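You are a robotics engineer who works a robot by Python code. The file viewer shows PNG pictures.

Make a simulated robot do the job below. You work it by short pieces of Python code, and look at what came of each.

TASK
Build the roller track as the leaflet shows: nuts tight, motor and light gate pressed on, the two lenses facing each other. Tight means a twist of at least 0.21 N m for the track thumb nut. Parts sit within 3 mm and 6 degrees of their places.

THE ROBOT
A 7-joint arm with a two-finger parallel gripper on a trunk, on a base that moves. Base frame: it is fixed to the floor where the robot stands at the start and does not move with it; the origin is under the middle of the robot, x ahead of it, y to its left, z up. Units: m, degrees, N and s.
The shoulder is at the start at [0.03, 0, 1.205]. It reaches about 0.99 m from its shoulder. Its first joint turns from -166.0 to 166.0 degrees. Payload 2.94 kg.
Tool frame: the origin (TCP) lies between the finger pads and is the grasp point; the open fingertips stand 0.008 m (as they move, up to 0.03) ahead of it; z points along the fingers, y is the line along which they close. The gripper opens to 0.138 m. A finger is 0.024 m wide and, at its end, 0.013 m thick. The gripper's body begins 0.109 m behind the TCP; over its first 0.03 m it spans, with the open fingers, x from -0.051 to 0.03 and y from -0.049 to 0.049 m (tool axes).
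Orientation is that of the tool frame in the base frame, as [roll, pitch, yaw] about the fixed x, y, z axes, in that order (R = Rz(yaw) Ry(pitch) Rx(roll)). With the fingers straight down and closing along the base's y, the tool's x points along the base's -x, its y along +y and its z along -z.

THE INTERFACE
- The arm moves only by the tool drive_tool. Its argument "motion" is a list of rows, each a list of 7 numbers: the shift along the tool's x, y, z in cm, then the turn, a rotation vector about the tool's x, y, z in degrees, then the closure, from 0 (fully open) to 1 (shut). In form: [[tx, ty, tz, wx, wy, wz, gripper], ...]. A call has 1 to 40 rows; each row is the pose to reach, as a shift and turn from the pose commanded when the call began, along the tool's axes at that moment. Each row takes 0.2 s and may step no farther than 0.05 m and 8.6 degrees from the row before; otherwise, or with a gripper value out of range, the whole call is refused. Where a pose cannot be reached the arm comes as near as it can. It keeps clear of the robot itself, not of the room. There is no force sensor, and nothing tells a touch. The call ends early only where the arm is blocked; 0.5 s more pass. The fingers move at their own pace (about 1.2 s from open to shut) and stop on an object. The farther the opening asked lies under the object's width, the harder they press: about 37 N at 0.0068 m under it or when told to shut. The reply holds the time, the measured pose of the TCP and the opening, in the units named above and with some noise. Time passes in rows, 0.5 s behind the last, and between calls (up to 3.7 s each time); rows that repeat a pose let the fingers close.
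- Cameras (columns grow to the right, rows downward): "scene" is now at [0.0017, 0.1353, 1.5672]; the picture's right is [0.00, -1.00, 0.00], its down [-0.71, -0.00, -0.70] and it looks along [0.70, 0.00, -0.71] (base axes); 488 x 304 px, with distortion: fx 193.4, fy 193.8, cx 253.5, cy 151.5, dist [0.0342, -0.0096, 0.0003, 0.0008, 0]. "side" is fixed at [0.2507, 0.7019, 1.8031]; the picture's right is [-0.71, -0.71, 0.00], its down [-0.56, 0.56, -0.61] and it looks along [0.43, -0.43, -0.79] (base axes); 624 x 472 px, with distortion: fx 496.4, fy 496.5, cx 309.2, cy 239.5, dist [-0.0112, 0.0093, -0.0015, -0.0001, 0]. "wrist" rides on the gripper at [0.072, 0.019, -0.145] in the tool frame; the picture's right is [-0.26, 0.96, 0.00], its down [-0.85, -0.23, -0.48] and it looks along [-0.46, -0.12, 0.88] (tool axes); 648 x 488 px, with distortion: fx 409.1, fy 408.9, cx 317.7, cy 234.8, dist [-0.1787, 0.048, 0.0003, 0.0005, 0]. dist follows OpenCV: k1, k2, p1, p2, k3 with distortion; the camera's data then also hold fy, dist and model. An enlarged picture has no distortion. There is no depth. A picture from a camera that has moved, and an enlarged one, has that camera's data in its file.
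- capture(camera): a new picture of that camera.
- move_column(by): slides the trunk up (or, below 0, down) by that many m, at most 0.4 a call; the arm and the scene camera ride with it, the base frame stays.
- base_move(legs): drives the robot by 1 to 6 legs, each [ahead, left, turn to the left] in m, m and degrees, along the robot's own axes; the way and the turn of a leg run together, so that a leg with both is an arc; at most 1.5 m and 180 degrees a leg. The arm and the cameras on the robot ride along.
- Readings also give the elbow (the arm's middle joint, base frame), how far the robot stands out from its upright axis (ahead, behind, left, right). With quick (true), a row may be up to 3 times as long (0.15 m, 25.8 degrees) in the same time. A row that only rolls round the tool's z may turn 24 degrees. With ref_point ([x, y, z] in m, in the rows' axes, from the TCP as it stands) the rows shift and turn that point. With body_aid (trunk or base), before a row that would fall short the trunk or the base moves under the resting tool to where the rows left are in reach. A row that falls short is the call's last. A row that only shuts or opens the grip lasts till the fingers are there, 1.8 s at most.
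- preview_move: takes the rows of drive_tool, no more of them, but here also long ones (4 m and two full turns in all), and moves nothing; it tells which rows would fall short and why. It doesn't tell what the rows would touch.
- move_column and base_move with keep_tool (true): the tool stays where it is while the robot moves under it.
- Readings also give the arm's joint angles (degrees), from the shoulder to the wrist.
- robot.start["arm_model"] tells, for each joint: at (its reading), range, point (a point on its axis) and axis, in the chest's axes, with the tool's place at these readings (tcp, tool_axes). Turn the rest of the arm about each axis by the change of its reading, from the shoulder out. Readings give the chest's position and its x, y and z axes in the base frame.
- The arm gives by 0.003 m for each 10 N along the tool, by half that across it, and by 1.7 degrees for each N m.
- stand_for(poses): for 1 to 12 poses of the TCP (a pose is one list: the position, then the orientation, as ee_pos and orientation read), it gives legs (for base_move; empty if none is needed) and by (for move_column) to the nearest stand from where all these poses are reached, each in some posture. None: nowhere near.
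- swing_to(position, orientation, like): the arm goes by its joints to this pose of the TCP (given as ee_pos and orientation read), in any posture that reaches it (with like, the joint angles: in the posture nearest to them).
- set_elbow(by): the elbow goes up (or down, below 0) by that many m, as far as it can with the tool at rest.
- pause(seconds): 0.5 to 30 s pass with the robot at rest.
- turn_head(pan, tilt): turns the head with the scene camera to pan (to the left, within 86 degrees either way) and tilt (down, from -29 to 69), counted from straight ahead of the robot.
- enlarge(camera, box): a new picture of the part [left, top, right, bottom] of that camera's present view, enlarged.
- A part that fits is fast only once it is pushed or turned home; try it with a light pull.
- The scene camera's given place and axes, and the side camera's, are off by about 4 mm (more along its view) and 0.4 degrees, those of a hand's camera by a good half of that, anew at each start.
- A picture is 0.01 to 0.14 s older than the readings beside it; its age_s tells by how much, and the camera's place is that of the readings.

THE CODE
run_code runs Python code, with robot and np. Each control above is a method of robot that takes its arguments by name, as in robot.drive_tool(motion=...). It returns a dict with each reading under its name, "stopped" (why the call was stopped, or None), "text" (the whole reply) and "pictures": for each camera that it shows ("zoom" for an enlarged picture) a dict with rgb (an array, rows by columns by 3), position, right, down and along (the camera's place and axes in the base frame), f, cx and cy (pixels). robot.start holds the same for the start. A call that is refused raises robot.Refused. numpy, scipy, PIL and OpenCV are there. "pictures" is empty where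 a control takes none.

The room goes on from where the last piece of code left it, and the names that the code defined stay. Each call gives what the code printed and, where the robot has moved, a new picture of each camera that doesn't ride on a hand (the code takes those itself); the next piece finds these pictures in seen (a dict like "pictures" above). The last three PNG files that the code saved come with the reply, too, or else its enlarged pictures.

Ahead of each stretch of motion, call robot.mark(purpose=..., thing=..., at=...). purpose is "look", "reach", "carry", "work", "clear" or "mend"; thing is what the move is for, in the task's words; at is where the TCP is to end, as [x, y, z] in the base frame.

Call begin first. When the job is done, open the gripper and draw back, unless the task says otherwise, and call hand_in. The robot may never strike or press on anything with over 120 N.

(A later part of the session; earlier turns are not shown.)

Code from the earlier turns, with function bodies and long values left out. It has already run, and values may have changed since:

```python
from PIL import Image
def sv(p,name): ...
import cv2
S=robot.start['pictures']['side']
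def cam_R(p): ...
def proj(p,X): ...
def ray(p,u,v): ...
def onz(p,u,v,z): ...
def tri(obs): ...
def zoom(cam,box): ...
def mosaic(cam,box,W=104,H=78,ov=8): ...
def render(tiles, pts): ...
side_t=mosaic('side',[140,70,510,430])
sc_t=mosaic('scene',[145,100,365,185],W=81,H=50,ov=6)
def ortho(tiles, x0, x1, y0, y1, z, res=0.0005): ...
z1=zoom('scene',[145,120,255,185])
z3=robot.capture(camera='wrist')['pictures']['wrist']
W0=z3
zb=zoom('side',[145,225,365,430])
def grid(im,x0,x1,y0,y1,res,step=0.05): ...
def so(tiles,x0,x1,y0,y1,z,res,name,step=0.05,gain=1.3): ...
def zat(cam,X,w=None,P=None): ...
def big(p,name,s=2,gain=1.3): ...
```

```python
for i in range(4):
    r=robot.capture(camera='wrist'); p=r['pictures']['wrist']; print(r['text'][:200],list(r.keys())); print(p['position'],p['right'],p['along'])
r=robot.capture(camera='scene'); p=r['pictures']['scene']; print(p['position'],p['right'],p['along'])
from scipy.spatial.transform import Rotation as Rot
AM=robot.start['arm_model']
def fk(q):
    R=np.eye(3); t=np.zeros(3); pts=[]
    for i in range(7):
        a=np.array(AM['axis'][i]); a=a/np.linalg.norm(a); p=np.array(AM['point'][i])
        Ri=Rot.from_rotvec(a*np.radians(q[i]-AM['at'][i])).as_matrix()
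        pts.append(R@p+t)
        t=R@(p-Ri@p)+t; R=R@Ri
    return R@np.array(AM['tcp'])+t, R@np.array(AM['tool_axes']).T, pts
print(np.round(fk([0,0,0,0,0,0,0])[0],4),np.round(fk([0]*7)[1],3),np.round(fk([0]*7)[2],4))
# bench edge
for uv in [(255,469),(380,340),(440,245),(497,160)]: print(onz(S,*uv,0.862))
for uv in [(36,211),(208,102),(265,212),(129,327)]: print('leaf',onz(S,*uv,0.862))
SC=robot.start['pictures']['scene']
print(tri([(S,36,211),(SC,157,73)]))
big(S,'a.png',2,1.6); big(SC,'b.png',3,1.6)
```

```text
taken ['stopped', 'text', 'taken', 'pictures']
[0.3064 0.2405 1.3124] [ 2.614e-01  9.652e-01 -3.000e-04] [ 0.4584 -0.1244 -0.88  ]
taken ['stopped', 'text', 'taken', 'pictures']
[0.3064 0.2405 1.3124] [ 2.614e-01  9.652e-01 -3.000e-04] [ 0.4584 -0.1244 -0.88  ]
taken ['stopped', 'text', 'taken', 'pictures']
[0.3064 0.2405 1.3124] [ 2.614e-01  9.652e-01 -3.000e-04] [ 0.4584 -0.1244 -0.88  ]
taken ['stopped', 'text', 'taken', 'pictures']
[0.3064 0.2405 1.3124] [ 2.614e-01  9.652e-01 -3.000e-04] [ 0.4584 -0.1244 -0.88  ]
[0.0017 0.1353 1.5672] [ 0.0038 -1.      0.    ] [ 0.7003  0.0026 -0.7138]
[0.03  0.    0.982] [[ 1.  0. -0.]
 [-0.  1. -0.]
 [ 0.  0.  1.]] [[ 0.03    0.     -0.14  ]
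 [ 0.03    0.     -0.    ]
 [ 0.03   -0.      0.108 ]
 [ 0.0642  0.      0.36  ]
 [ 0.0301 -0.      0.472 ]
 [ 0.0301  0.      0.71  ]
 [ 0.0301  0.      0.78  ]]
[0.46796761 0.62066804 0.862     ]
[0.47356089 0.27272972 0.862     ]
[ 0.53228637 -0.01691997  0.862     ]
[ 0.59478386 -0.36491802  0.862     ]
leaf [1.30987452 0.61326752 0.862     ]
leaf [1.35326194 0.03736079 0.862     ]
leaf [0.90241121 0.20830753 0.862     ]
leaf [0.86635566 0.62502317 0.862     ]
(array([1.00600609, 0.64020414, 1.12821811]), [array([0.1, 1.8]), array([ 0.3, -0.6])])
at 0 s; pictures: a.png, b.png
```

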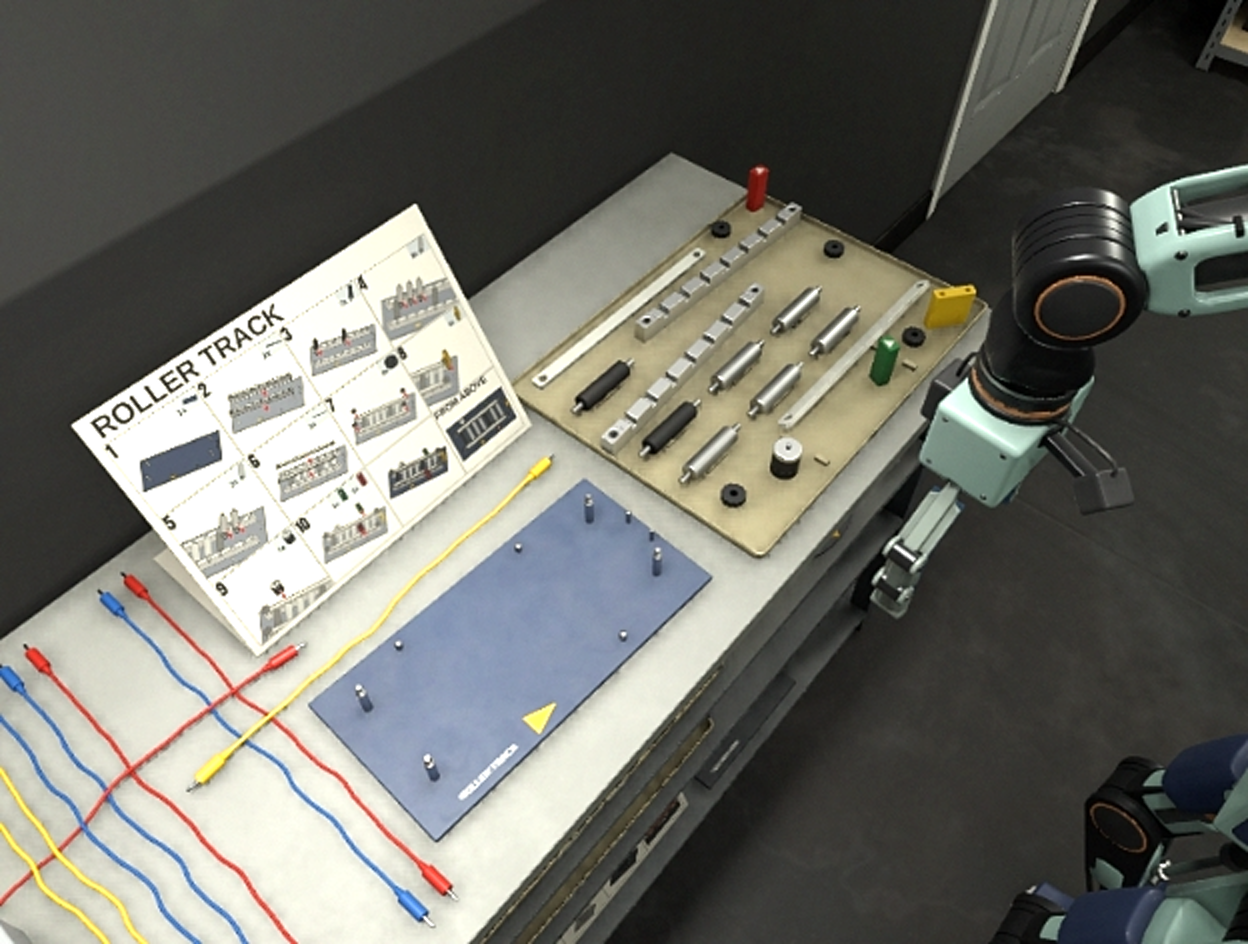

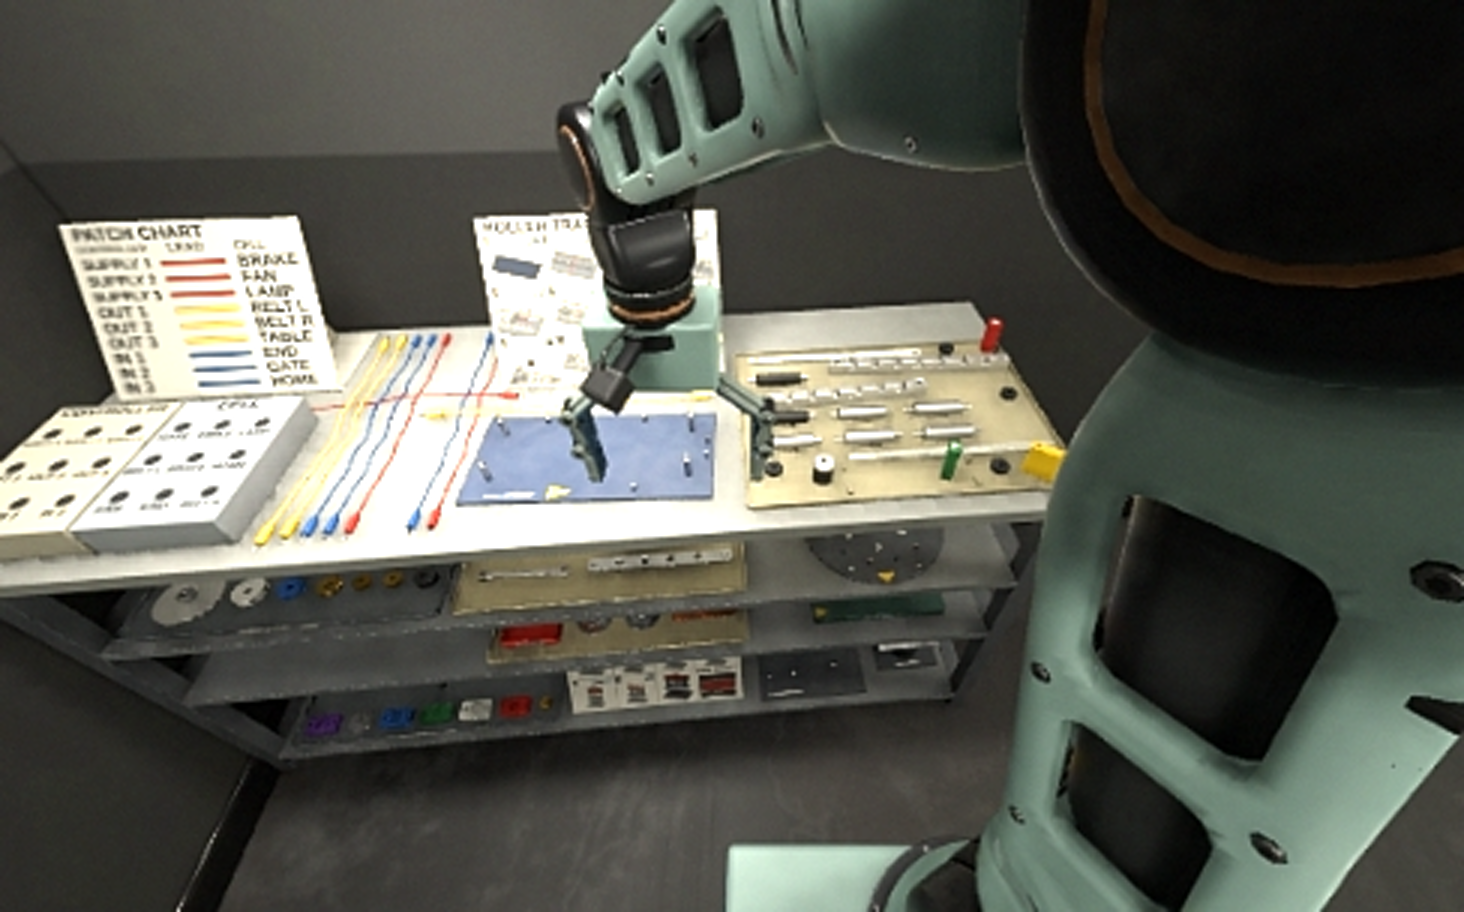

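```python
for uv in [(235,470),(360,330),(492,170)]: print(onz(S,*uv,0.862))
for uv in [(10/3,590/3),(500/3,545/3),(1040/3,505/3)]: print('sc',onz(SC,*uv,0.862))
for uv in [(283/3,767/3),(950/3,700/3)]:
    for z in (0,0.05,0.1): print('foot',z,onz(SC,*uv,z))
for uv in [(860/2,630/2)]:
    for z in (0,0.05,0.1): print('foot side',z,onz(S,*uv,z))
print(tri([(S,430,315),(SC,950/3,703/3)]))
print(onz(SC,730/3,848/3,0.3),onz(SC,730/3,848/3,1.0))
def eul(yaw): return [180,0,yaw]
poses=[[0.815,0.0,0.91,180,0,97],[0.91,-0.17,0.91,180,0,92],[0.738,0.42,0.91,180,0,92],[0.685,0.55,0.91,180,0,180],[0.735,0.58,0.92,180,0,180],[0.95,-0.01,0.90,180,0,92]]
print(robot.stand_for(poses=poses)['text'])
poses=[[0.975,-0.235,0.90,180,0,180],[0.985,-0.315,0.92,180,0,180]]
print(robot.stand_for(poses=poses)['text'])
```

```text
[0.49163703 0.6468136  0.862     ]
[0.51809859 0.28485337 0.862     ]
[ 0.58324498 -0.32187475  0.862     ]
sc [0.43354166 1.15495826 0.862     ]
sc [0.50634218 0.51998667 0.862     ]
sc [ 0.58537107 -0.29761153  0.862     ]
foot 0 [0.46847823 1.30419812 0.        ]
foot 0.05 [0.45358613 1.26690555 0.05      ]
foot 0.1 [0.43869402 1.22961299 0.1       ]
foot 0 [ 0.62917415 -0.36573049  0.        ]
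foot 0.05 [ 0.60915519 -0.34974559  0.05      ]
foot 0.1 [ 0.58913623 -0.3337607   0.1       ]
foot side 0 [ 0.60511767 -0.35174319  0.        ]
foot side 0.05 [ 0.59528966 -0.32252564  0.05      ]
foot side 0.1 [ 0.58546165 -0.2933081   0.1       ]
(array([ 0.61150889, -0.35635307,  0.00449048]), [array([-0.3, -2.2]), array([-0.5,  1. ])])
[0.2415927  0.19216433 0.3       ] [0.10907622 0.16075253 1.        ]
legs: None
by: None
legs: [[0.75, -0.75, 0.0]]
by: 0.0
at 0 s; pictures: scene, side
```

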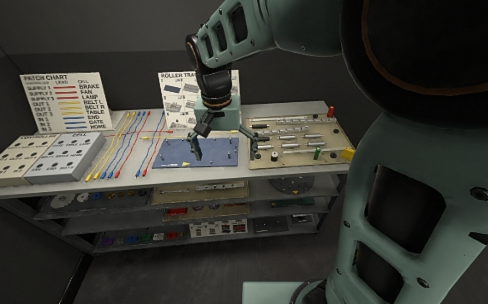

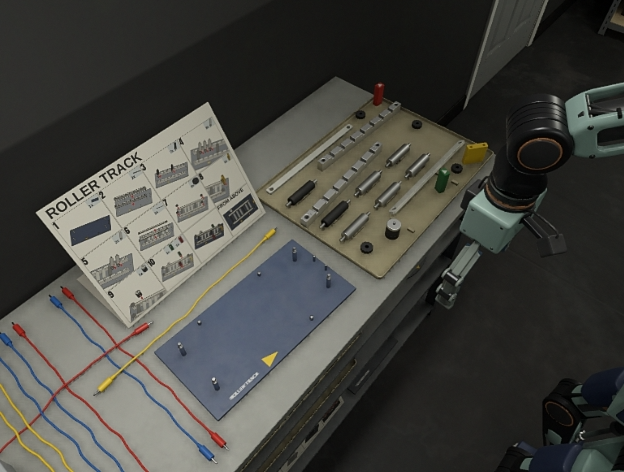

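```python
np.set_printoptions(precision=4,suppress=True,linewidth=160)
def o2(c,r,x1=1.0,y1=0.2,res=0.0004,z=0.868): return np.array([x1-r*res,y1-c*res,z])
def tri2(a,b):
    return tri([(S,*proj(S,a)[0]),(SC,*proj(SC,b)[0])])
F={}
for n,a,b in [('sfL',(132,138),(129,119)),('sfR',(932,76),(932,48)),('rbL',(561,184),(532,127)),('rbR',(1380,150),(1362,87)),('raR',(939,343),(916,285)),
 ('n1',(217,875),(210,850)),('n2',(1147,866),(1147,833)),('n3',(1319,399),(1318,359)),('n4',(1111,37),(1105,0)),('mot',(464,880),(420,818)),('y1',(1383,818),(1338,723)),('y2',(1464,869),(1417,776)),('gr',(1052,828),(985,722)),
 ('snL',(561,801),(558,774)),('snR',(1364,737),(1367,704))]:
    X,e=tri2(o2(*a),o2(*b)); F[n]=X; print(n,X,e)
wr0=mosaic('wrist',[90,215,600,440],W=108,H=81,ov=8); print(len(wr0))
so(wr0,0.55,0.85,0.18,0.65,0.868,0.0004,'a.png');so(sc_t,0.55,0.85,0.18,0.65,0.868,0.0004,'b.png');
```

```text
sfL [0.9422 0.1491 0.8737] [array([-0. , -0.6]), array([-0.1,  0.2])]
sfR [ 0.9647 -0.167   0.8771] [array([ 0.1, -0.8]), array([-0.2,  0.3])]
rbL [ 0.9088 -0.0056  0.8954] [array([ 0. , -0.9]), array([-0.2,  0.3])]
rbR [ 0.9201 -0.3216  0.8981] [array([ 0.2, -0.9]), array([-0.3,  0.4])]
raR [ 0.8465 -0.1521  0.8964] [array([ 0.1, -1. ]), array([-0.3,  0.4])]
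n1 [0.6476 0.1175 0.8782] [array([-0., -1.]), array([-0.2,  0.4])]
n2 [ 0.6497 -0.248   0.8823] [array([ 0.1, -1.2]), array([-0.4,  0.5])]
n3 [ 0.8325 -0.3135  0.8844] [array([ 0.2, -1. ]), array([-0.3,  0.4])]
n4 [ 0.9755 -0.2321  0.8829] [array([ 0.1, -0.7]), array([-0.2,  0.3])]
mot [0.6344 0.039  0.9048] [array([-0. , -1.1]), array([-0.3,  0.5])]
y1 [ 0.6497 -0.2939  0.9245] [array([ 0.2, -1.3]), array([-0.4,  0.6])]
y2 [ 0.6296 -0.3225  0.9257] [array([ 0.2, -1.1]), array([-0.4,  0.5])]
gr [ 0.6425 -0.1612  0.9322] [array([ 0.1, -1.2]), array([-0.4,  0.6])]
snL [ 0.6771 -0.0191  0.8783] [array([ 0. , -1.1]), array([-0.3,  0.5])]
snR [ 0.7008 -0.3343  0.8818] [array([ 0.2, -1.1]), array([-0.4,  0.5])]
698.0 is not a number from 0 to 648
698.0 is not a number from 0 to 648
698.0 is not a number from 0 to 648
15
at 0 s; pictures: a.png, b.png
```

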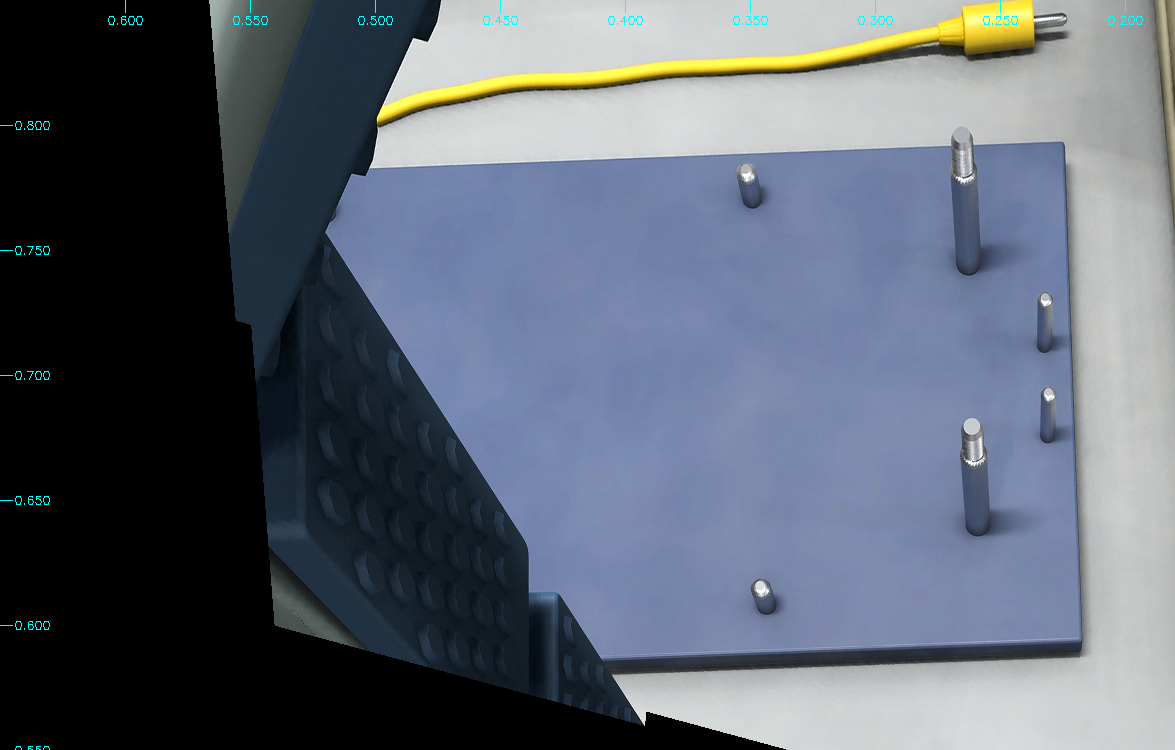

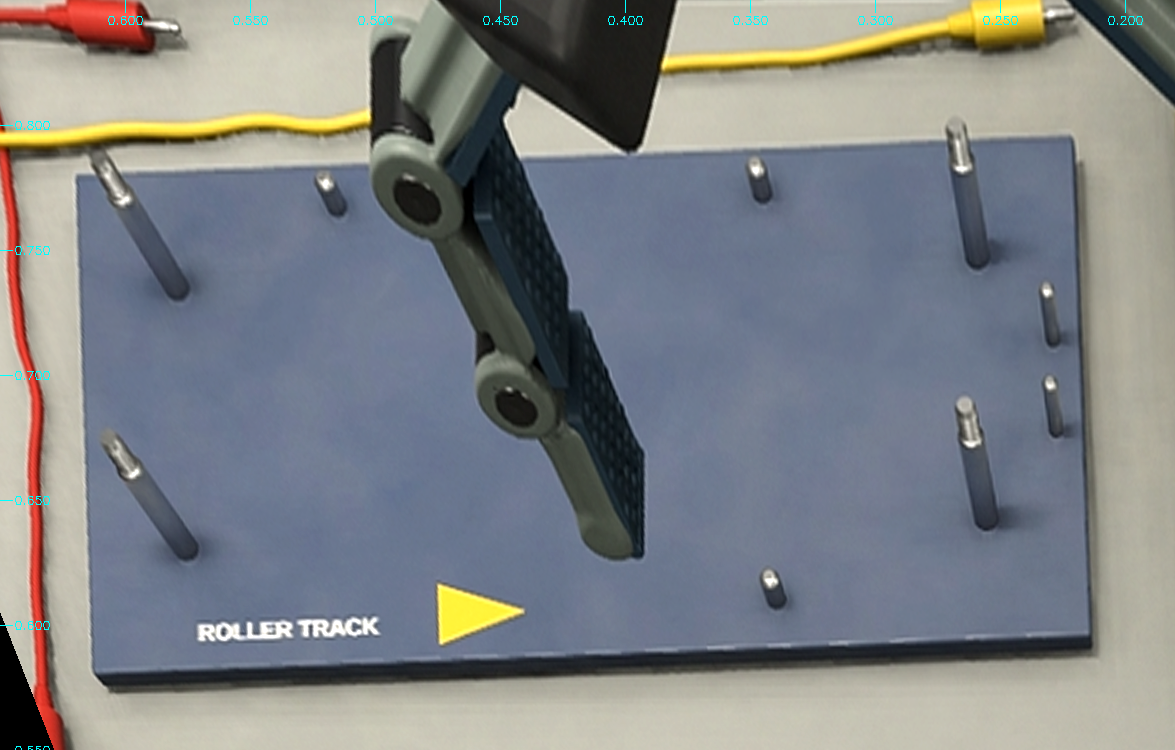

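```python
import time
def Rof(o): return Rot.from_euler('xyz',o,degrees=True).as_matrix()
def Ry(yaw): return Rof([180,0,yaw])
LAST={}
def upd(r):
    if 'ee_pos' in r:
        LAST.clear(); LAST.update({k:v for k,v in r.items() if k not in('pictures',)})
    return r
upd(robot.start)
VIEWS={}
def rd(): return dict(p=np.array(LAST['ee_pos'],float),R=Rof(LAST['orientation']),q=np.array(LAST['joint angles']),gap=LAST['finger_gap'])
VIEWS['side0']=dict(cam='side',tiles=side_t)
VIEWS['scene0']=dict(cam='scene',tiles=sc_t)
VIEWS['w0']=dict(cam='wrist',tiles=wr0,**rd())
robot.mark(purpose='reach',thing='rail',at=[0.59,0.275,1.167])
r=upd(robot.base_move(legs=[[0.232,0.009,5.4]])); print(r['text'])
w=robot.capture(camera='wrist')['pictures']['wrist']; big(w,'a.png',2)
```

```text
clock: 2.0
ee_pos: [0.5838, 0.2777, 1.1664]
orientation: [180.0, 0.0, -174.1]
finger_gap: 0.138
joint angles: [-30.3, 7.4, 2.3, 107.9, -0.3, 64.7, 32.7]
elbow: [0.3252, 0.0725, 1.5553]
trunk travel left (down, up): [-0.425, 0.029]
robot x, y, heading: [0.2285, 0.0205, 5.7]
stands out: [0.429, 0.283, 0.313, 0.283]
chest position: [0.2298, 0.0211, 1.2051]
chest axes: [[0.9949, 0.101, -0.0002], [-0.101, 0.9949, -0.0001], [0.0002, 0.0001, 1.0]]
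head pan, tilt: [0.2, 45.5]
at 2 s; pictures: scene, side, a.png
```

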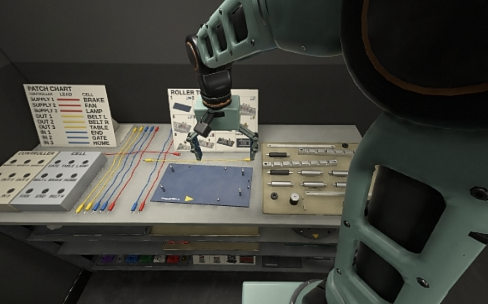

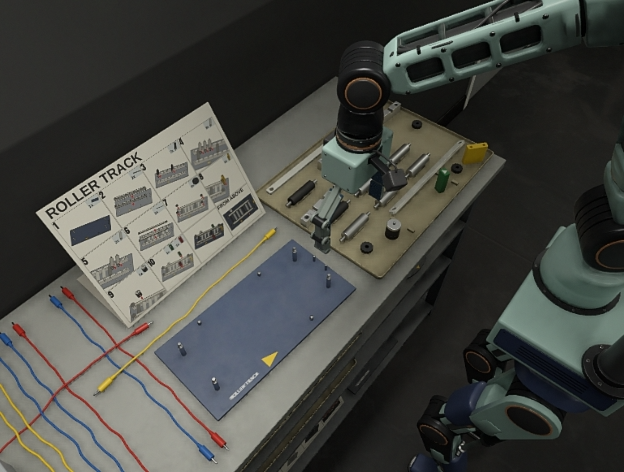

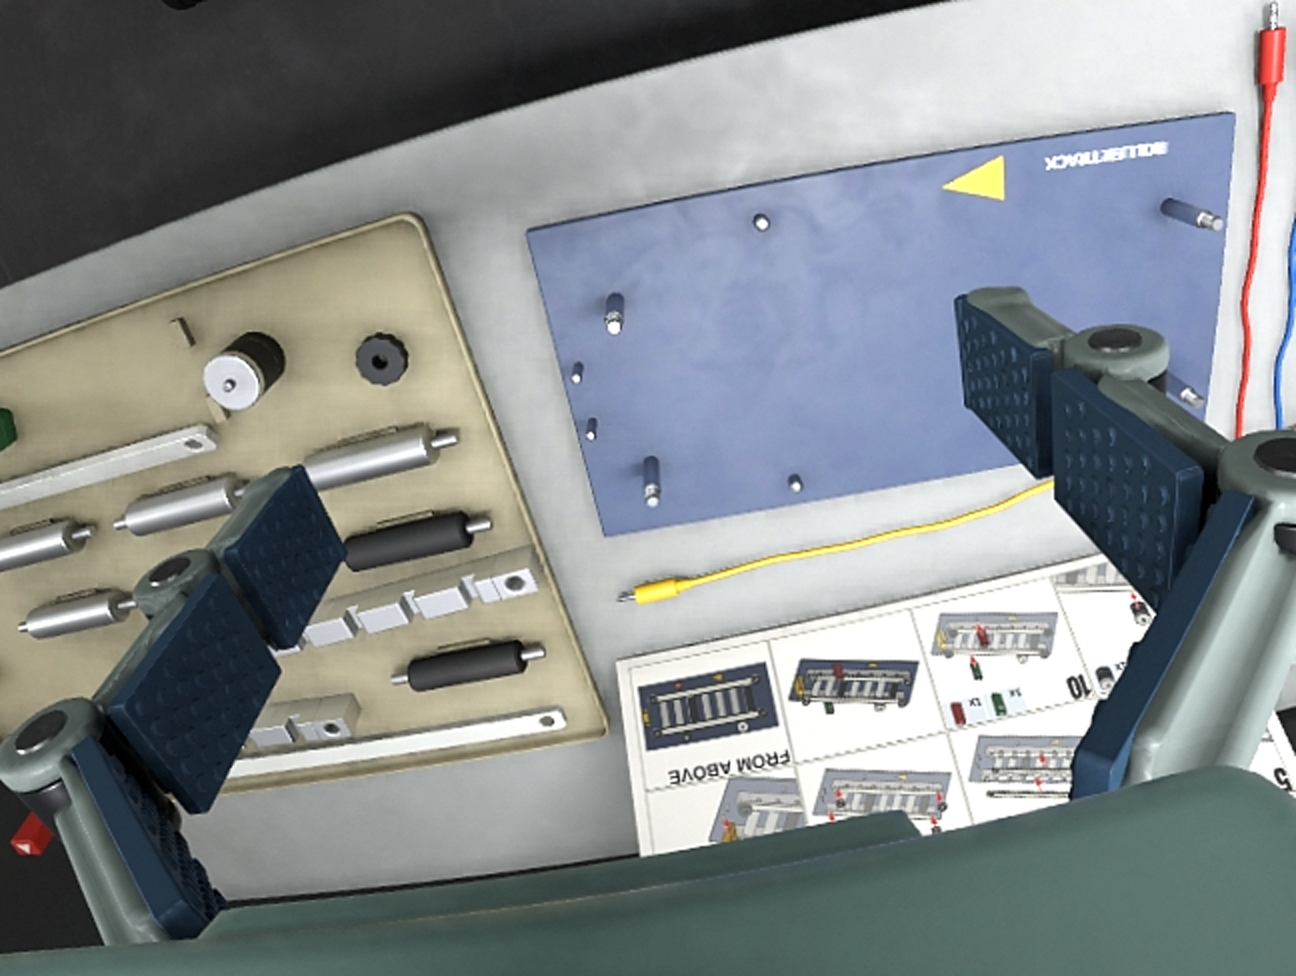

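```python
SZ={'wrist':(648,488),'side':(624,472),'scene':(488,304)}
def mosaic(cam,box,k=6,ov=6):
    Wf,Hf=SZ[cam]; W=Wf/k; H=Hf/k
    box=[max(box[0],0),max(box[1],0),min(box[2],Wf),min(box[3],Hf)]
    nx=max(1,int(np.ceil((box[2]-box[0]-ov)/(W-ov)))); ny=max(1,int(np.ceil((box[3]-box[1]-ov)/(H-ov))))
    ls=np.linspace(box[0],box[2]-W,nx) if nx>1 else [np.clip((box[0]+box[2]-W)/2,0,Wf-W)]
    ts=np.linspace(box[1],box[3]-H,ny) if ny>1 else [np.clip((box[1]+box[3]-H)/2,0,Hf-H)]
    return [zoom(cam,[l,t,l+W,t+H]) for t in ts for l in ls]
t0=time.time()
VIEWS['w1']=dict(cam='wrist',tiles=mosaic('wrist',[0,45,648,440]),**rd()); print(len(VIEWS['w1']['tiles']),time.time()-t0)
VIEWS['scene1']=dict(cam='scene',tiles=mosaic('scene',[150,135,370,215]))
so(VIEWS['w1']['tiles'],0.55,0.85,0.18,0.65,0.868,0.0004,'a.png',gain=1)
so(VIEWS['w1']['tiles'],0.53,1.0,-0.40,0.2,0.868,0.0004,'b.png',gain=1);
```

```text
42 31.08285880088806
at 2 s; pictures: a.png, b.png
```

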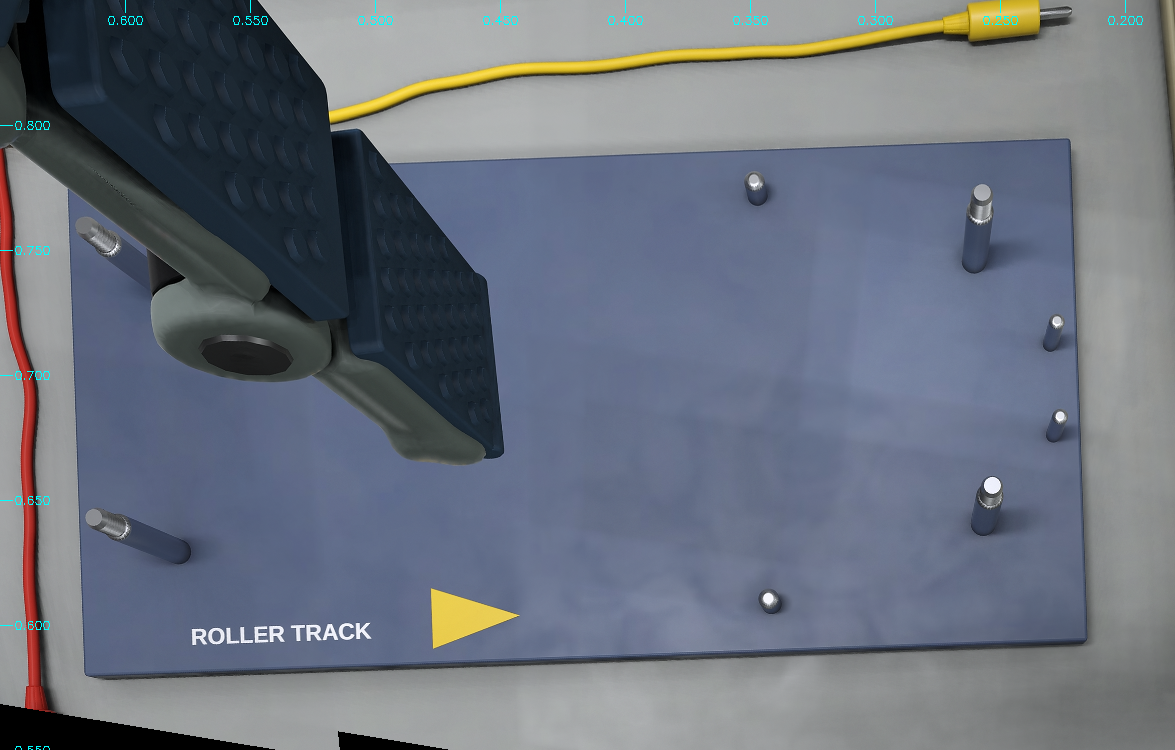

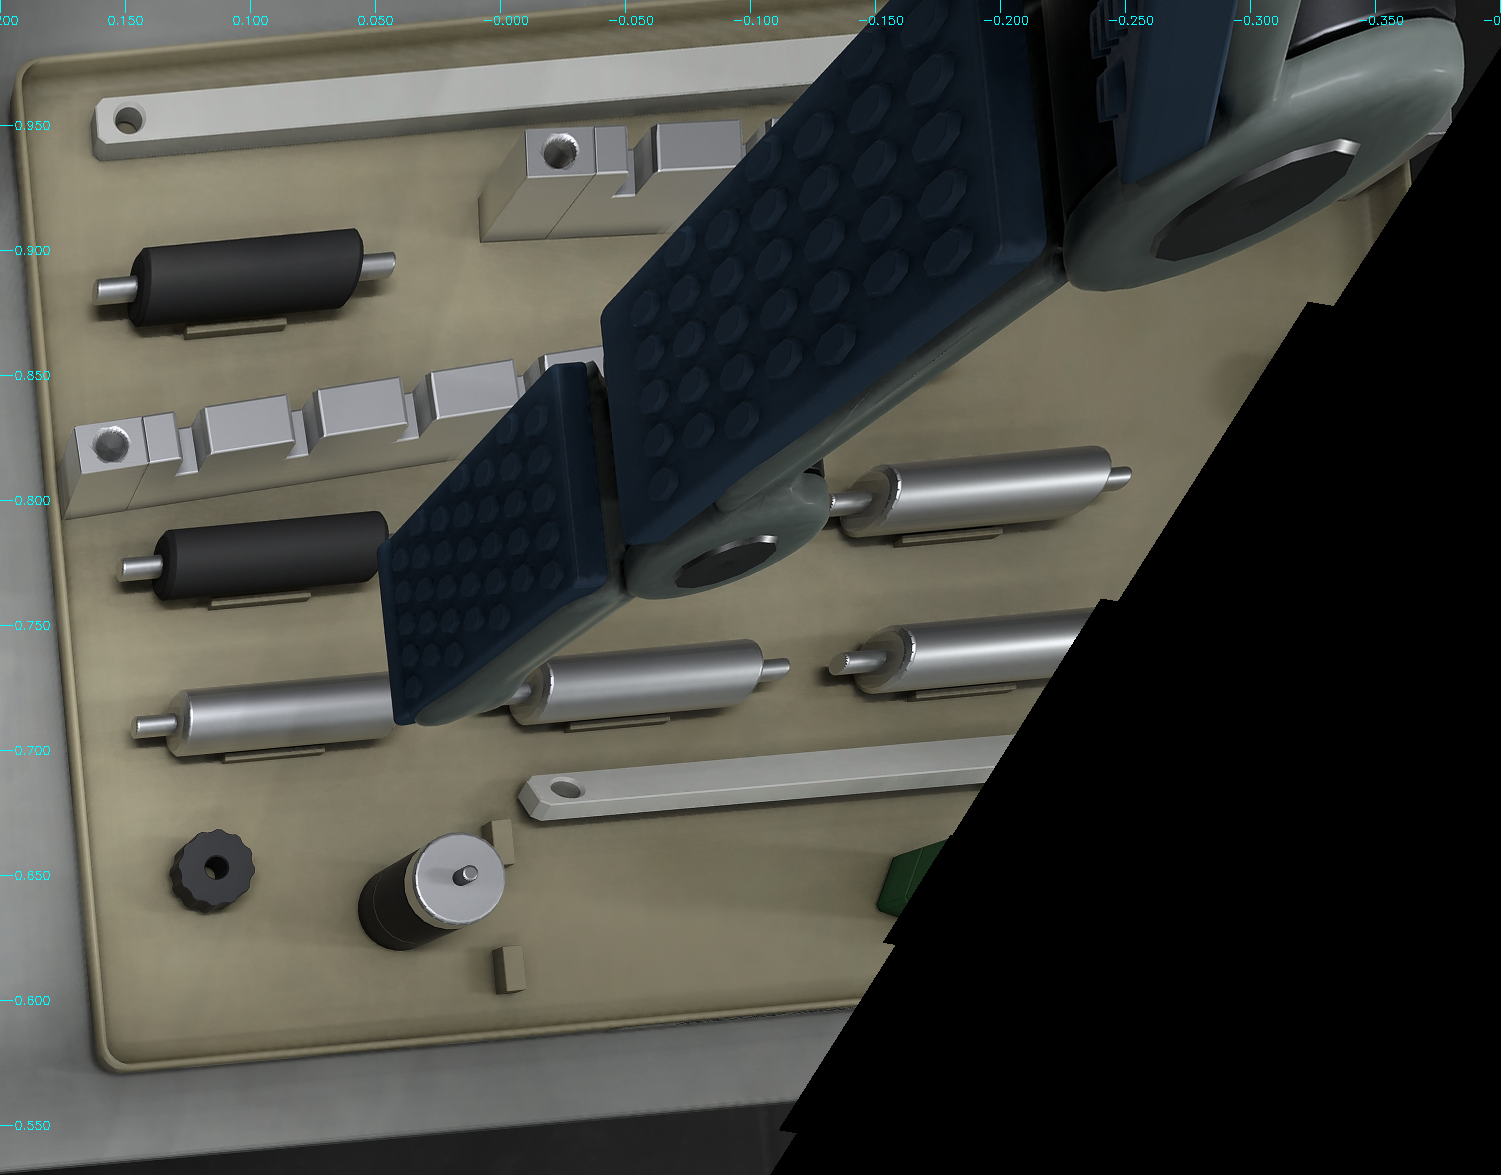

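```python
from scipy.spatial.transform import Slerp
CMD=dict(p=np.array([0.5837,0.2780,1.1668]),R=Ry(185.82),g=0.0)
LOG=[]
def G(gap): return float(np.clip(1-gap/0.138,0,1))
def to_rows(poses):
    rows=[]
    for p,R,g in poses:
        t=CMD['R'].T@(p-CMD['p'])*100; w=Rot.from_matrix(CMD['R'].T@R).as_rotvec(degrees=True)
        rows.append([float(a) for a in (*t,*w,g)])
    return rows
def send(poses,quiet=False,**kw):
    r=None
    for i in range(0,len(poses),40):
        ch=poses[i:i+40]
        r=upd(robot.drive_tool(motion=to_rows(ch),**kw))
        CMD['p'],CMD['R'],CMD['g']=np.array(ch[-1][0],float),np.array(ch[-1][1]),ch[-1][2]
        m=rd(); dp=(m['p']-CMD['p'])*1000; dr=Rot.from_matrix(m['R']@CMD['R'].T).as_rotvec(degrees=True)
        LOG.append((r['clock'],CMD['p'].copy(),dp,dr,m['gap'],m['q']))
        if not quiet or r['stopped']: print('t',r['clock'],'pos',m['p'],'err mm',np.round(dp,1),'deg',np.round(dr,2),'gap',m['gap'],'q',m['q'],'stopped',r['stopped'])
        if r['stopped']: print(r['text']); raise RuntimeError('stopped')
    return r
def plan(wps,v=0.045,w=8.0,acc=0.015,blend=0.04,vend=None,slow=0.0,start=None):
    """wps: list of dict(p,R,g); smooth path with rounded corners. slow: last metres at speed vend"""
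    s0=start or CMD
    P=[np.array(s0['p'],float)];Rs=[s0['R']];Gs=[s0['g']]
    for k in wps:
        P.append(np.array(k.get('p',P[-1]),float)); Rs.append(k.get('R',Rs[-1])); Gs.append(k.get('g',Gs[-1]))
    n=len(P); sl=Slerp(np.arange(n),Rot.from_matrix(np.array(Rs)))
    Ls=[max(np.linalg.norm(P[i+1]-P[i]),1e-6) for i in range(n-1)]
    u=np.linspace(0,n-1,400*(n-1)+1); P=np.array(P)
    lin=lambda u:np.stack([np.interp(u,np.arange(n),P[:,k]) for k in range(3)],-1)
    X=lin(u)
    for i in range(1,n-1):
        b=wps[i-1].get('b',blend); a0=min(b/Ls[i-1],0.5); a1=min(b/Ls[i],0.5)
        if b<=0: continue
        m=(u>=i-a0)&(u<=i+a1); t=np.where(u[m]<i,0.5*(u[m]-(i-a0))/a0,0.5+0.5*(u[m]-i)/a1)[:,None]
        X[m]=(1-t)**2*lin(i-a0)+2*t*(1-t)*P[i]+t*t*lin(i+a1)
    Q=sl(u); dx=np.linalg.norm(np.diff(X,axis=0),axis=1); da=np.degrees((Q[:-1].inv()*Q[1:]).magnitude())
    ds=np.maximum(np.maximum(dx,da/w*v),1e-9); s=np.r_[0,np.cumsum(ds)]
    rem=np.r_[np.cumsum(dx[::-1])[::-1],0]
    vv=np.minimum(v,np.minimum(np.sqrt(2*acc*s+(acc/3)**2),np.sqrt(2*acc*(s[-1]-s)+(acc/3)**2)))
    if vend: vv=np.minimum(vv,np.sqrt(vend**2+2*acc*np.maximum(rem-slow,0)))
    T=np.r_[0,np.cumsum(ds/(0.5*(vv[1:]+vv[:-1])))]; N=max(1,int(np.ceil(T[-1])))
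    ui=np.interp(np.arange(1,N+1)*T[-1]/N,T,u); ui[-1]=n-1
    return [(np.array([np.interp(a,u,X[:,k]) for k in range(3)]),sl(a).as_matrix(),float(np.interp(a,np.arange(n),Gs))) for a in ui]
def go(wps,**kw): return send(plan(wps,**kw))
def prev(poses):
    print(robot.preview_move(motion=to_rows(poses[-40:]))['text'])
pl=plan([dict(p=[0.805,0.045,1.04],R=Ry(98.4),g=G(0.042))]); print(len(pl)); prev(pl)
robot.mark(purpose='reach',thing='rail',at=[0.805,0.045,1.04])
r=send(pl); print(r['text'])
w=robot.capture(camera='wrist')['pictures']['wrist']; big(w,'a.png',2,1)
```

```text
14
every row is in reach
t 5.7 pos [0.8052 0.0439 1.0408] err mm [ 0.2 -1.1  0.8] deg [0.2  0.03 0.1 ] gap 0.0415 q [ -9.5  36.5 -19.   88.8  13.6  57.   73.9] stopped None
clock: 5.7
ee_pos: [0.8052, 0.0439, 1.0408]
orientation: [-180.0, -0.2, 98.5]
finger_gap: 0.0415
joint angles: [-9.5, 36.5, -19.0, 88.8, 13.6, 57.0, 73.9]
elbow: [0.4957, 0.0786, 1.4757]
joints allow a turn about the tool's z of: [130.0, -290.0]
trunk travel left (down, up): [-0.425, 0.029]
robot x, y, heading: [0.229, 0.0205, 5.7]
stands out: [0.623, 0.283, 0.283, 0.283]
chest position: [0.2303, 0.021, 1.2051]
chest axes: [[0.9949, 0.1011, -0.0001], [-0.1011, 0.9949, 0.0], [0.0001, 0.0, 1.0]]
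head pan, tilt: [0.2, 45.5]
at 6 s; pictures: scene, side, a.png
```

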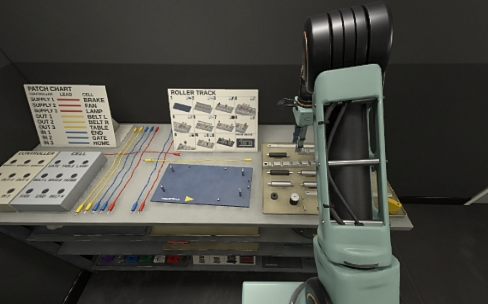

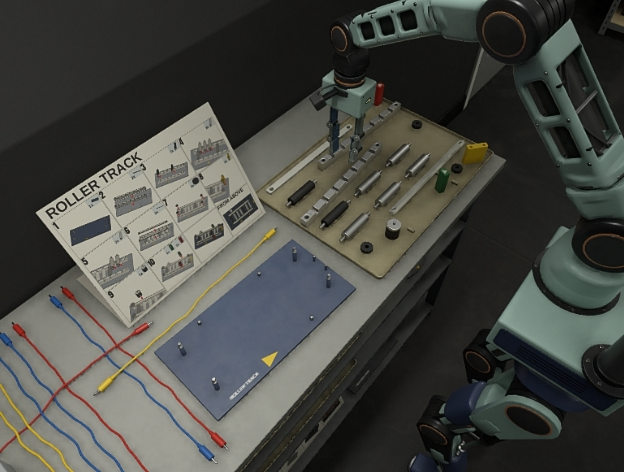

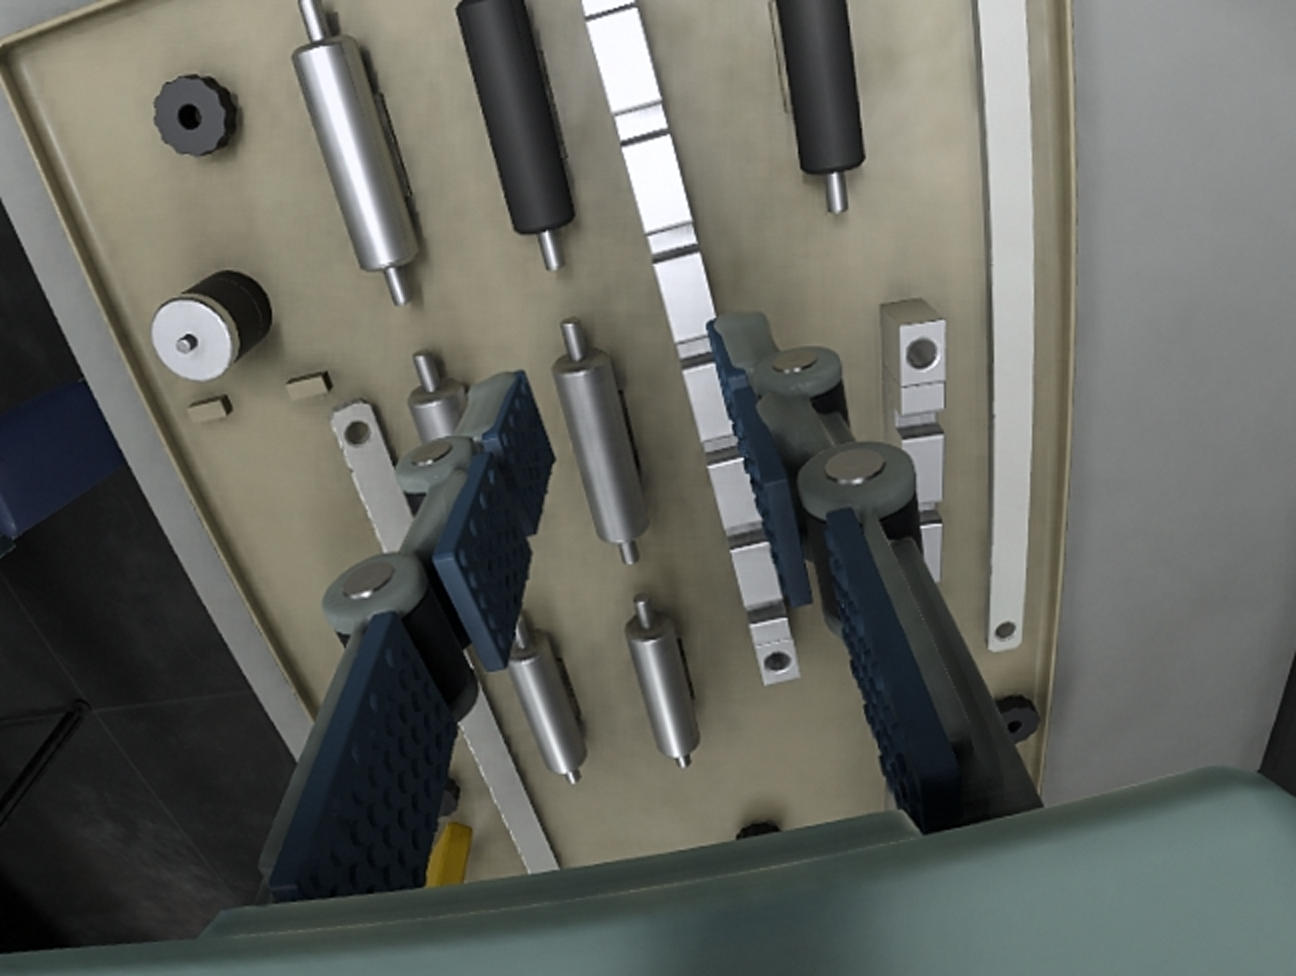

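```python
VIEWS['w2']=dict(cam='wrist',tiles=mosaic('wrist',[60,0,560,440]),**rd())
VIEWS['scene2']=dict(cam='scene',tiles=mosaic('scene',[150,135,320,215]))
from scipy.optimize import least_squares
CAL={'wrist':np.zeros(6),'side':np.zeros(6),'scene':np.zeros(6)}; VN={}
def cpose(pos,R,c):
    # R rows: right,down,along ; c: shift (m) and rotvec (rad) in camera axes
    return pos+c[:3]@R, Rot.from_rotvec(c[3:]).as_matrix().T@R
def orth(R):
    u,s,vt=np.linalg.svd(R); return u@vt
def vpose(name,cal=None,vn=None):
    V=VIEWS[name]; t=V['tiles'][0]; cal=cal or CAL; vn=VN if vn is None else vn
    return cpose(np.asarray(t['position'],float),orth(cam_R(t)),cal[V['cam']]+vn.get(name,0))
def ctiles(name):
    pos,R=vpose(name); return [dict(t,position=pos,right=R[0],down=R[1],along=R[2]) for t in VIEWS[name]['tiles']]
def render(tiles,pts):
    h,w,_=pts.shape; out=np.zeros((h,w,3),'float32'); ws=np.zeros((h,w),'float32')
    t=tiles[0]; c=(pts-np.asarray(t['position']))@cam_R(t).T; x=c[...,0]/c[...,2]; y=c[...,1]/c[...,2]
    for t in tiles:
        hh,ww=t['rgb'].shape[:2]
        if t.get('dist') is not None:
            uv=proj(t,pts.reshape(-1,3)).reshape(h,w,2).astype('float32'); u,v=uv[...,0].copy(),uv[...,1].copy()
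        else: u=(t['f']*x+t['cx']).astype('float32'); v=(t['f']*y+t['cy']).astype('float32')
        if u.max()<0 or v.max()<0 or u.min()>ww or v.min()>hh: continue
        im=cv2.remap(np.asarray(t['rgb']).astype('float32'),u,v,cv2.INTER_CUBIC)
        wt=np.clip(np.minimum(np.minimum(u,ww-1-u),np.minimum(v,hh-1-v))-1,0,20)
        out+=im*wt[...,None]; ws+=wt
    return np.clip(out/np.maximum(ws,1e-6)[...,None],0,255).astype('uint8')
def patch(name,X,half=0.015,res=0.0001):
    n=int(round(half/res)); a=np.arange(n,-n-1,-1)*res
    A,B=np.meshgrid(a,a,indexing='ij')
    return render(ctiles(name),np.stack([X[0]+A,X[1]+B,np.full_like(A,X[2])],-1))
def montage(ims,cols,name,labels=None):
    h=max(i.shape[0] for i in ims); w=max(i.shape[1] for i in ims); rows=(len(ims)+cols-1)//cols
    M=np.zeros((rows*(h+2),cols*(w+2),3),'uint8')
    for k,i in enumerate(ims):
        i=np.ascontiguousarray(i).copy()
        if labels: cv2.putText(i,labels[k],(3,13),0,0.45,(255,255,0),1)
        M[(k//cols)*(h+2):(k//cols)*(h+2)+i.shape[0],(k%cols)*(w+2):(k%cols)*(w+2)+i.shape[1]]=i
    Image.fromarray(M).save(name)
def onplane(name,Xo,z):
    o=vpose(name)[0]; return o+(Xo-o)*(z-o[2])/(Xo[2]-o[2])
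def nobs(name,X):
    pos,R=vpose(name); c=R@(np.asarray(X)-pos); return c[:2]/c[2]
OBS={}
def addo(f,name,X,sig=0.0002): 
    OBS[(f,name)]=(nobs(name,X),sig/np.linalg.norm(np.asarray(X)-vpose(name)[0]))
pl_=lambda c,r:o2(c,r,0.85,0.65); tr_=lambda c,r:o2(c,r)
man={'side0':dict(sFL=pl_(191,232),sFR=pl_(1032,207),sNL=pl_(200,505),sNR=pl_(1041,481),pM=pl_(341,200),pG=pl_(771,189),pR=pl_(783,599),q1=pl_(1076,329),q2=pl_(1079,421),
  t1=pl_(435,592),t2=pl_(437,652),t3=pl_(523,619),cFR=pl_(1070,151),cNR=pl_(1084,646),
  sfL=tr_(132,138),sfR=tr_(932,76),rbL=tr_(561,184),rbR=tr_(1380,150),raL=tr_(127,462),raR=tr_(939,343),n1=tr_(217,875),n2=tr_(1147,866),n3=tr_(1319,399),n4=tr_(1111,37),mot=tr_(464,880),snL=tr_(561,801),y1=tr_(1383,818),y2=tr_(1464,869)),
 'scene0':dict(sFL=pl_(98,157),sFR=pl_(956,125),sNL=pl_(109,438),sNR=pl_(965,404),pM=pl_(323,179),pG=pl_(756,163),pR=pl_(770,576),q1=pl_(1047,287),q2=pl_(1050,381),t1=pl_(438,583),t2=pl_(440,645),t3=pl_(526,610),cFR=pl_(1073,136),cNR=pl_(1090,634),
  sfL=tr_(129,119),sfR=tr_(932,48),rbL=tr_(532,127),rbR=tr_(1362,87),raR=tr_(916,285),n1=tr_(210,850),n2=tr_(1147,833),n3=tr_(1318,359),mot=tr_(420,818),y1=tr_(1338,723),y2=tr_(1417,776),n4=tr_(1105,0)),
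 'w0':dict(sFR=pl_(962,135),sNR=pl_(972,426),pG=pl_(747,171),pR=pl_(760,587),q1=pl_(1046,298),q2=pl_(1048,393),cFR=pl_(1064,142),cNR=pl_(1081,637)),
 'w1':dict(sFL=pl_(85,226),sFR=pl_(982,192),sNL=pl_(94,517),sNR=pl_(992,485),pG=pl_(754,181),pR=pl_(768,599),q1=pl_(1057,321),q2=pl_(1060,416),t1=pl_(431,588),t2=pl_(433,649),t3=pl_(520,615),cFR=pl_(1070,139),cNR=pl_(1086,640),
  sfL=tr_(130,119),rbL=tr_(561,150),raL=tr_(111,443),n1=tr_(217,867),mot=tr_(460,877),snL=tr_(567,788))}
for vname,d in man.items():
    for f,X in d.items(): addo(f,vname,X,0.0006)
w2f=robot.capture(camera='wrist')['pictures']['wrist']
for f,(u,v) in dict(n1=(190,116),mot=(192,338),snL=(357,432),raR=(777,662),rbL=(922,353),sfR=(1005,630),n4=(1015,719)).items():
    addo(f,'w2',onz(w2f,u/2-.25,v/2-.25,0.88),0.0006)
PT={}
def bundle(verbose=True):
    fs=sorted({f for f,_ in OBS if sum(1 for g,_ in OBS if g==f)>=2}); vs=sorted({v for _,v in OBS if VIEWS[v]['cam']!='side'})
    for f in fs:
        if f not in PT:
            A=np.zeros((3,3)); b=np.zeros(3)
            for (g,v),(o,s) in OBS.items():
                if g==f:
                    pos,R=vpose(v); d=np.r_[o,1]@R; d/=np.linalg.norm(d); M=np.eye(3)-np.outer(d,d); A+=M; b+=M@pos
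            PT[f]=np.linalg.solve(A,b)
    keys=[k for k in OBS if k[0] in fs]; cams=['wrist','side','scene']; allv=sorted({k[1] for k in keys})
    fi=np.array([fs.index(k[0]) for k in keys]); vi=np.array([allv.index(k[1]) for k in keys]); O=np.array([OBS[k][0] for k in keys]); Sg=np.array([OBS[k][1] for k in keys])
    sc=np.r_[np.tile([.0025]*3+[.0045]*3,1),np.tile([.004,.004,.006]+[.007]*3,2),np.tile([.0003]*3+[.0006]*3,len(vs))]; nc=len(sc)
    def un(x):
        c=x[:nc]*sc
        return {n:c[6*i:6*i+6] for i,n in enumerate(cams)},{n:c[18+6*i:24+6*i] for i,n in enumerate(vs)},x[nc:].reshape(-1,3)*1e-3
    def res(x):
        cal,vn,X=un(x); ps=[vpose(v,cal,vn) for v in allv]; Pp=np.array([p[0] for p in ps])[vi]; Rr=np.array([p[1] for p in ps])[vi]
        c=np.einsum('nij,nj->ni',Rr,X[fi]-Pp); e=(c[:,:2]/c[:,2:]-O)/Sg[:,None]
        n=np.linalg.norm(e,axis=1,keepdims=True)+1e-9; e=e*np.sqrt(np.where(n<2,n*n,4*n-4))/n
        return np.r_[e.ravel(),x[:nc],extra(cal,vn,dict(zip(fs,X)))]
    x0=np.r_[np.concatenate([CAL[c] for c in cams]+[VN.get(v,np.zeros(6)) for v in vs])/sc,np.concatenate([PT[f] for f in fs])*1e3]
    s=least_squares(res,x0); cal,vn,X=un(s.x); CAL.update(cal); VN.update(vn); PT.update(dict(zip(fs,X)))
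    sd=np.sqrt(np.diag(np.linalg.inv(s.jac.T@s.jac)))
    if verbose:
        for i,c in enumerate(cams): print(c,np.round(CAL[c][:3]*1e3,2),np.round(np.degrees(CAL[c][3:]),3),'sd',np.round((sd[:nc]*sc)[6*i:6*i+3]*1e3,2))
        e=np.linalg.norm(s.fun[:2*len(keys)].reshape(-1,2),axis=1); print('rms',np.sqrt((e**2).mean()),[(keys[i],round(e[i],1)) for i in np.argsort(-e)[:5]])
        for v in vs: print(v,np.round(VN[v][:3]*1e3,2),np.round(np.degrees(VN[v][3:]),3))
        if verbose>1:
            for i,f in enumerate(fs): print(f,PT[f],np.round(sd[nc+3*i:nc+3*i+3],2))
def extra(cal,vn,X): return []
bundle(2)
```

```text
wrist [1.17 0.6  1.39] [-0.099  0.275  0.354] sd [1.18 1.29 1.98]
side [-0.34 -2.67 -2.88] [-0.042 -0.297 -0.009] sd [2.55 2.35 3.08]
scene [-5.17  0.35 -0.08] [ 0.063 -0.043  0.336] sd [2.   2.35 2.29]
rms 0.5525229765061282 [(('n4', 'side0'), np.float64(2.2)), (('n4', 'w2'), np.float64(1.9)), (('raR', 'side0'), np.float64(1.3)), (('sfR', 'w2'), np.float64(1.2)), (('raR', 'w2'), np.float64(1.0))]
scene0 [-0.03  0.   -0.  ] [ 0.    -0.     0.002]
w0 [-0.15  0.09  0.01] [-0.013 -0.018  0.008]
w1 [ 0.15 -0.13  0.05] [ 0.016  0.023 -0.005]
w2 [ 0.02  0.04 -0.04] [-0.005  0.001  0.003]
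cFR [0.7946 0.2261 0.8704] [1.25 0.94 3.06]
cNR [0.5959 0.2202 0.8707] [0.87 0.81 2.75]
mot [0.6389 0.0432 0.9035] [0.61 0.56 2.57]
n1 [0.6514 0.1219 0.8779] [0.69 0.62 2.6 ]
n2 [ 0.6564 -0.2472  0.8766] [1.26 1.61 3.13]
n3 [ 0.8419 -0.3147  0.8772] [1.77 2.01 3.35]
n4 [ 0.9877 -0.2331  0.8747] [1.72 1.8  3.33]
pG [0.7728 0.35   0.8811] [1.29 1.12 3.05]
pM [0.7681 0.5203 0.8814] [1.61 1.57 3.21]
pR [0.6101 0.345  0.8815] [1.01 1.01 2.78]
q1 [0.7129 0.234  0.8907] [1.05 0.88 2.87]
q2 [0.6766 0.2331 0.8907] [0.98 0.85 2.81]
raL [0.8068 0.1666 0.8926] [2.07 1.48 4.  ]
raR [ 0.853  -0.15    0.8931] [1.15 1.24 2.98]
rbL [ 0.9154 -0.0024  0.8929] [1.36 1.06 3.18]
rbR [ 0.9307 -0.3233  0.8907] [2.03 2.13 3.42]
sFL [0.736  0.5842 0.9176] [1.48 1.73 3.01]
sFR [0.7464 0.2641 0.9167] [1.12 0.94 2.87]
sNL [0.6318 0.5807 0.9176] [1.33 1.66 2.86]
sNR [0.6417 0.2609 0.9173] [0.93 0.87 2.7 ]
sfL [0.9487 0.153  0.8724] [1.73 1.11 3.34]
sfR [ 0.9741 -0.1663  0.8721] [1.66 1.6  3.34]
snL [ 0.682  -0.0153  0.8763] [0.67 0.77 2.76]
t1 [0.617  0.4802 0.8717] [1.2  1.36 2.92]
t2 [0.5927 0.4795 0.8715] [1.18 1.36 2.89]
t3 [0.6062 0.445  0.8714] [1.14 1.27 2.9 ]
y1 [ 0.6569 -0.2944  0.9181] [1.3  1.74 3.03]
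y2 [ 0.6368 -0.3234  0.9189] [1.32 1.87 3.06]
at 6 s; pictures: 164_zoom.png, 165_zoom.png, 166_zoom.png
```

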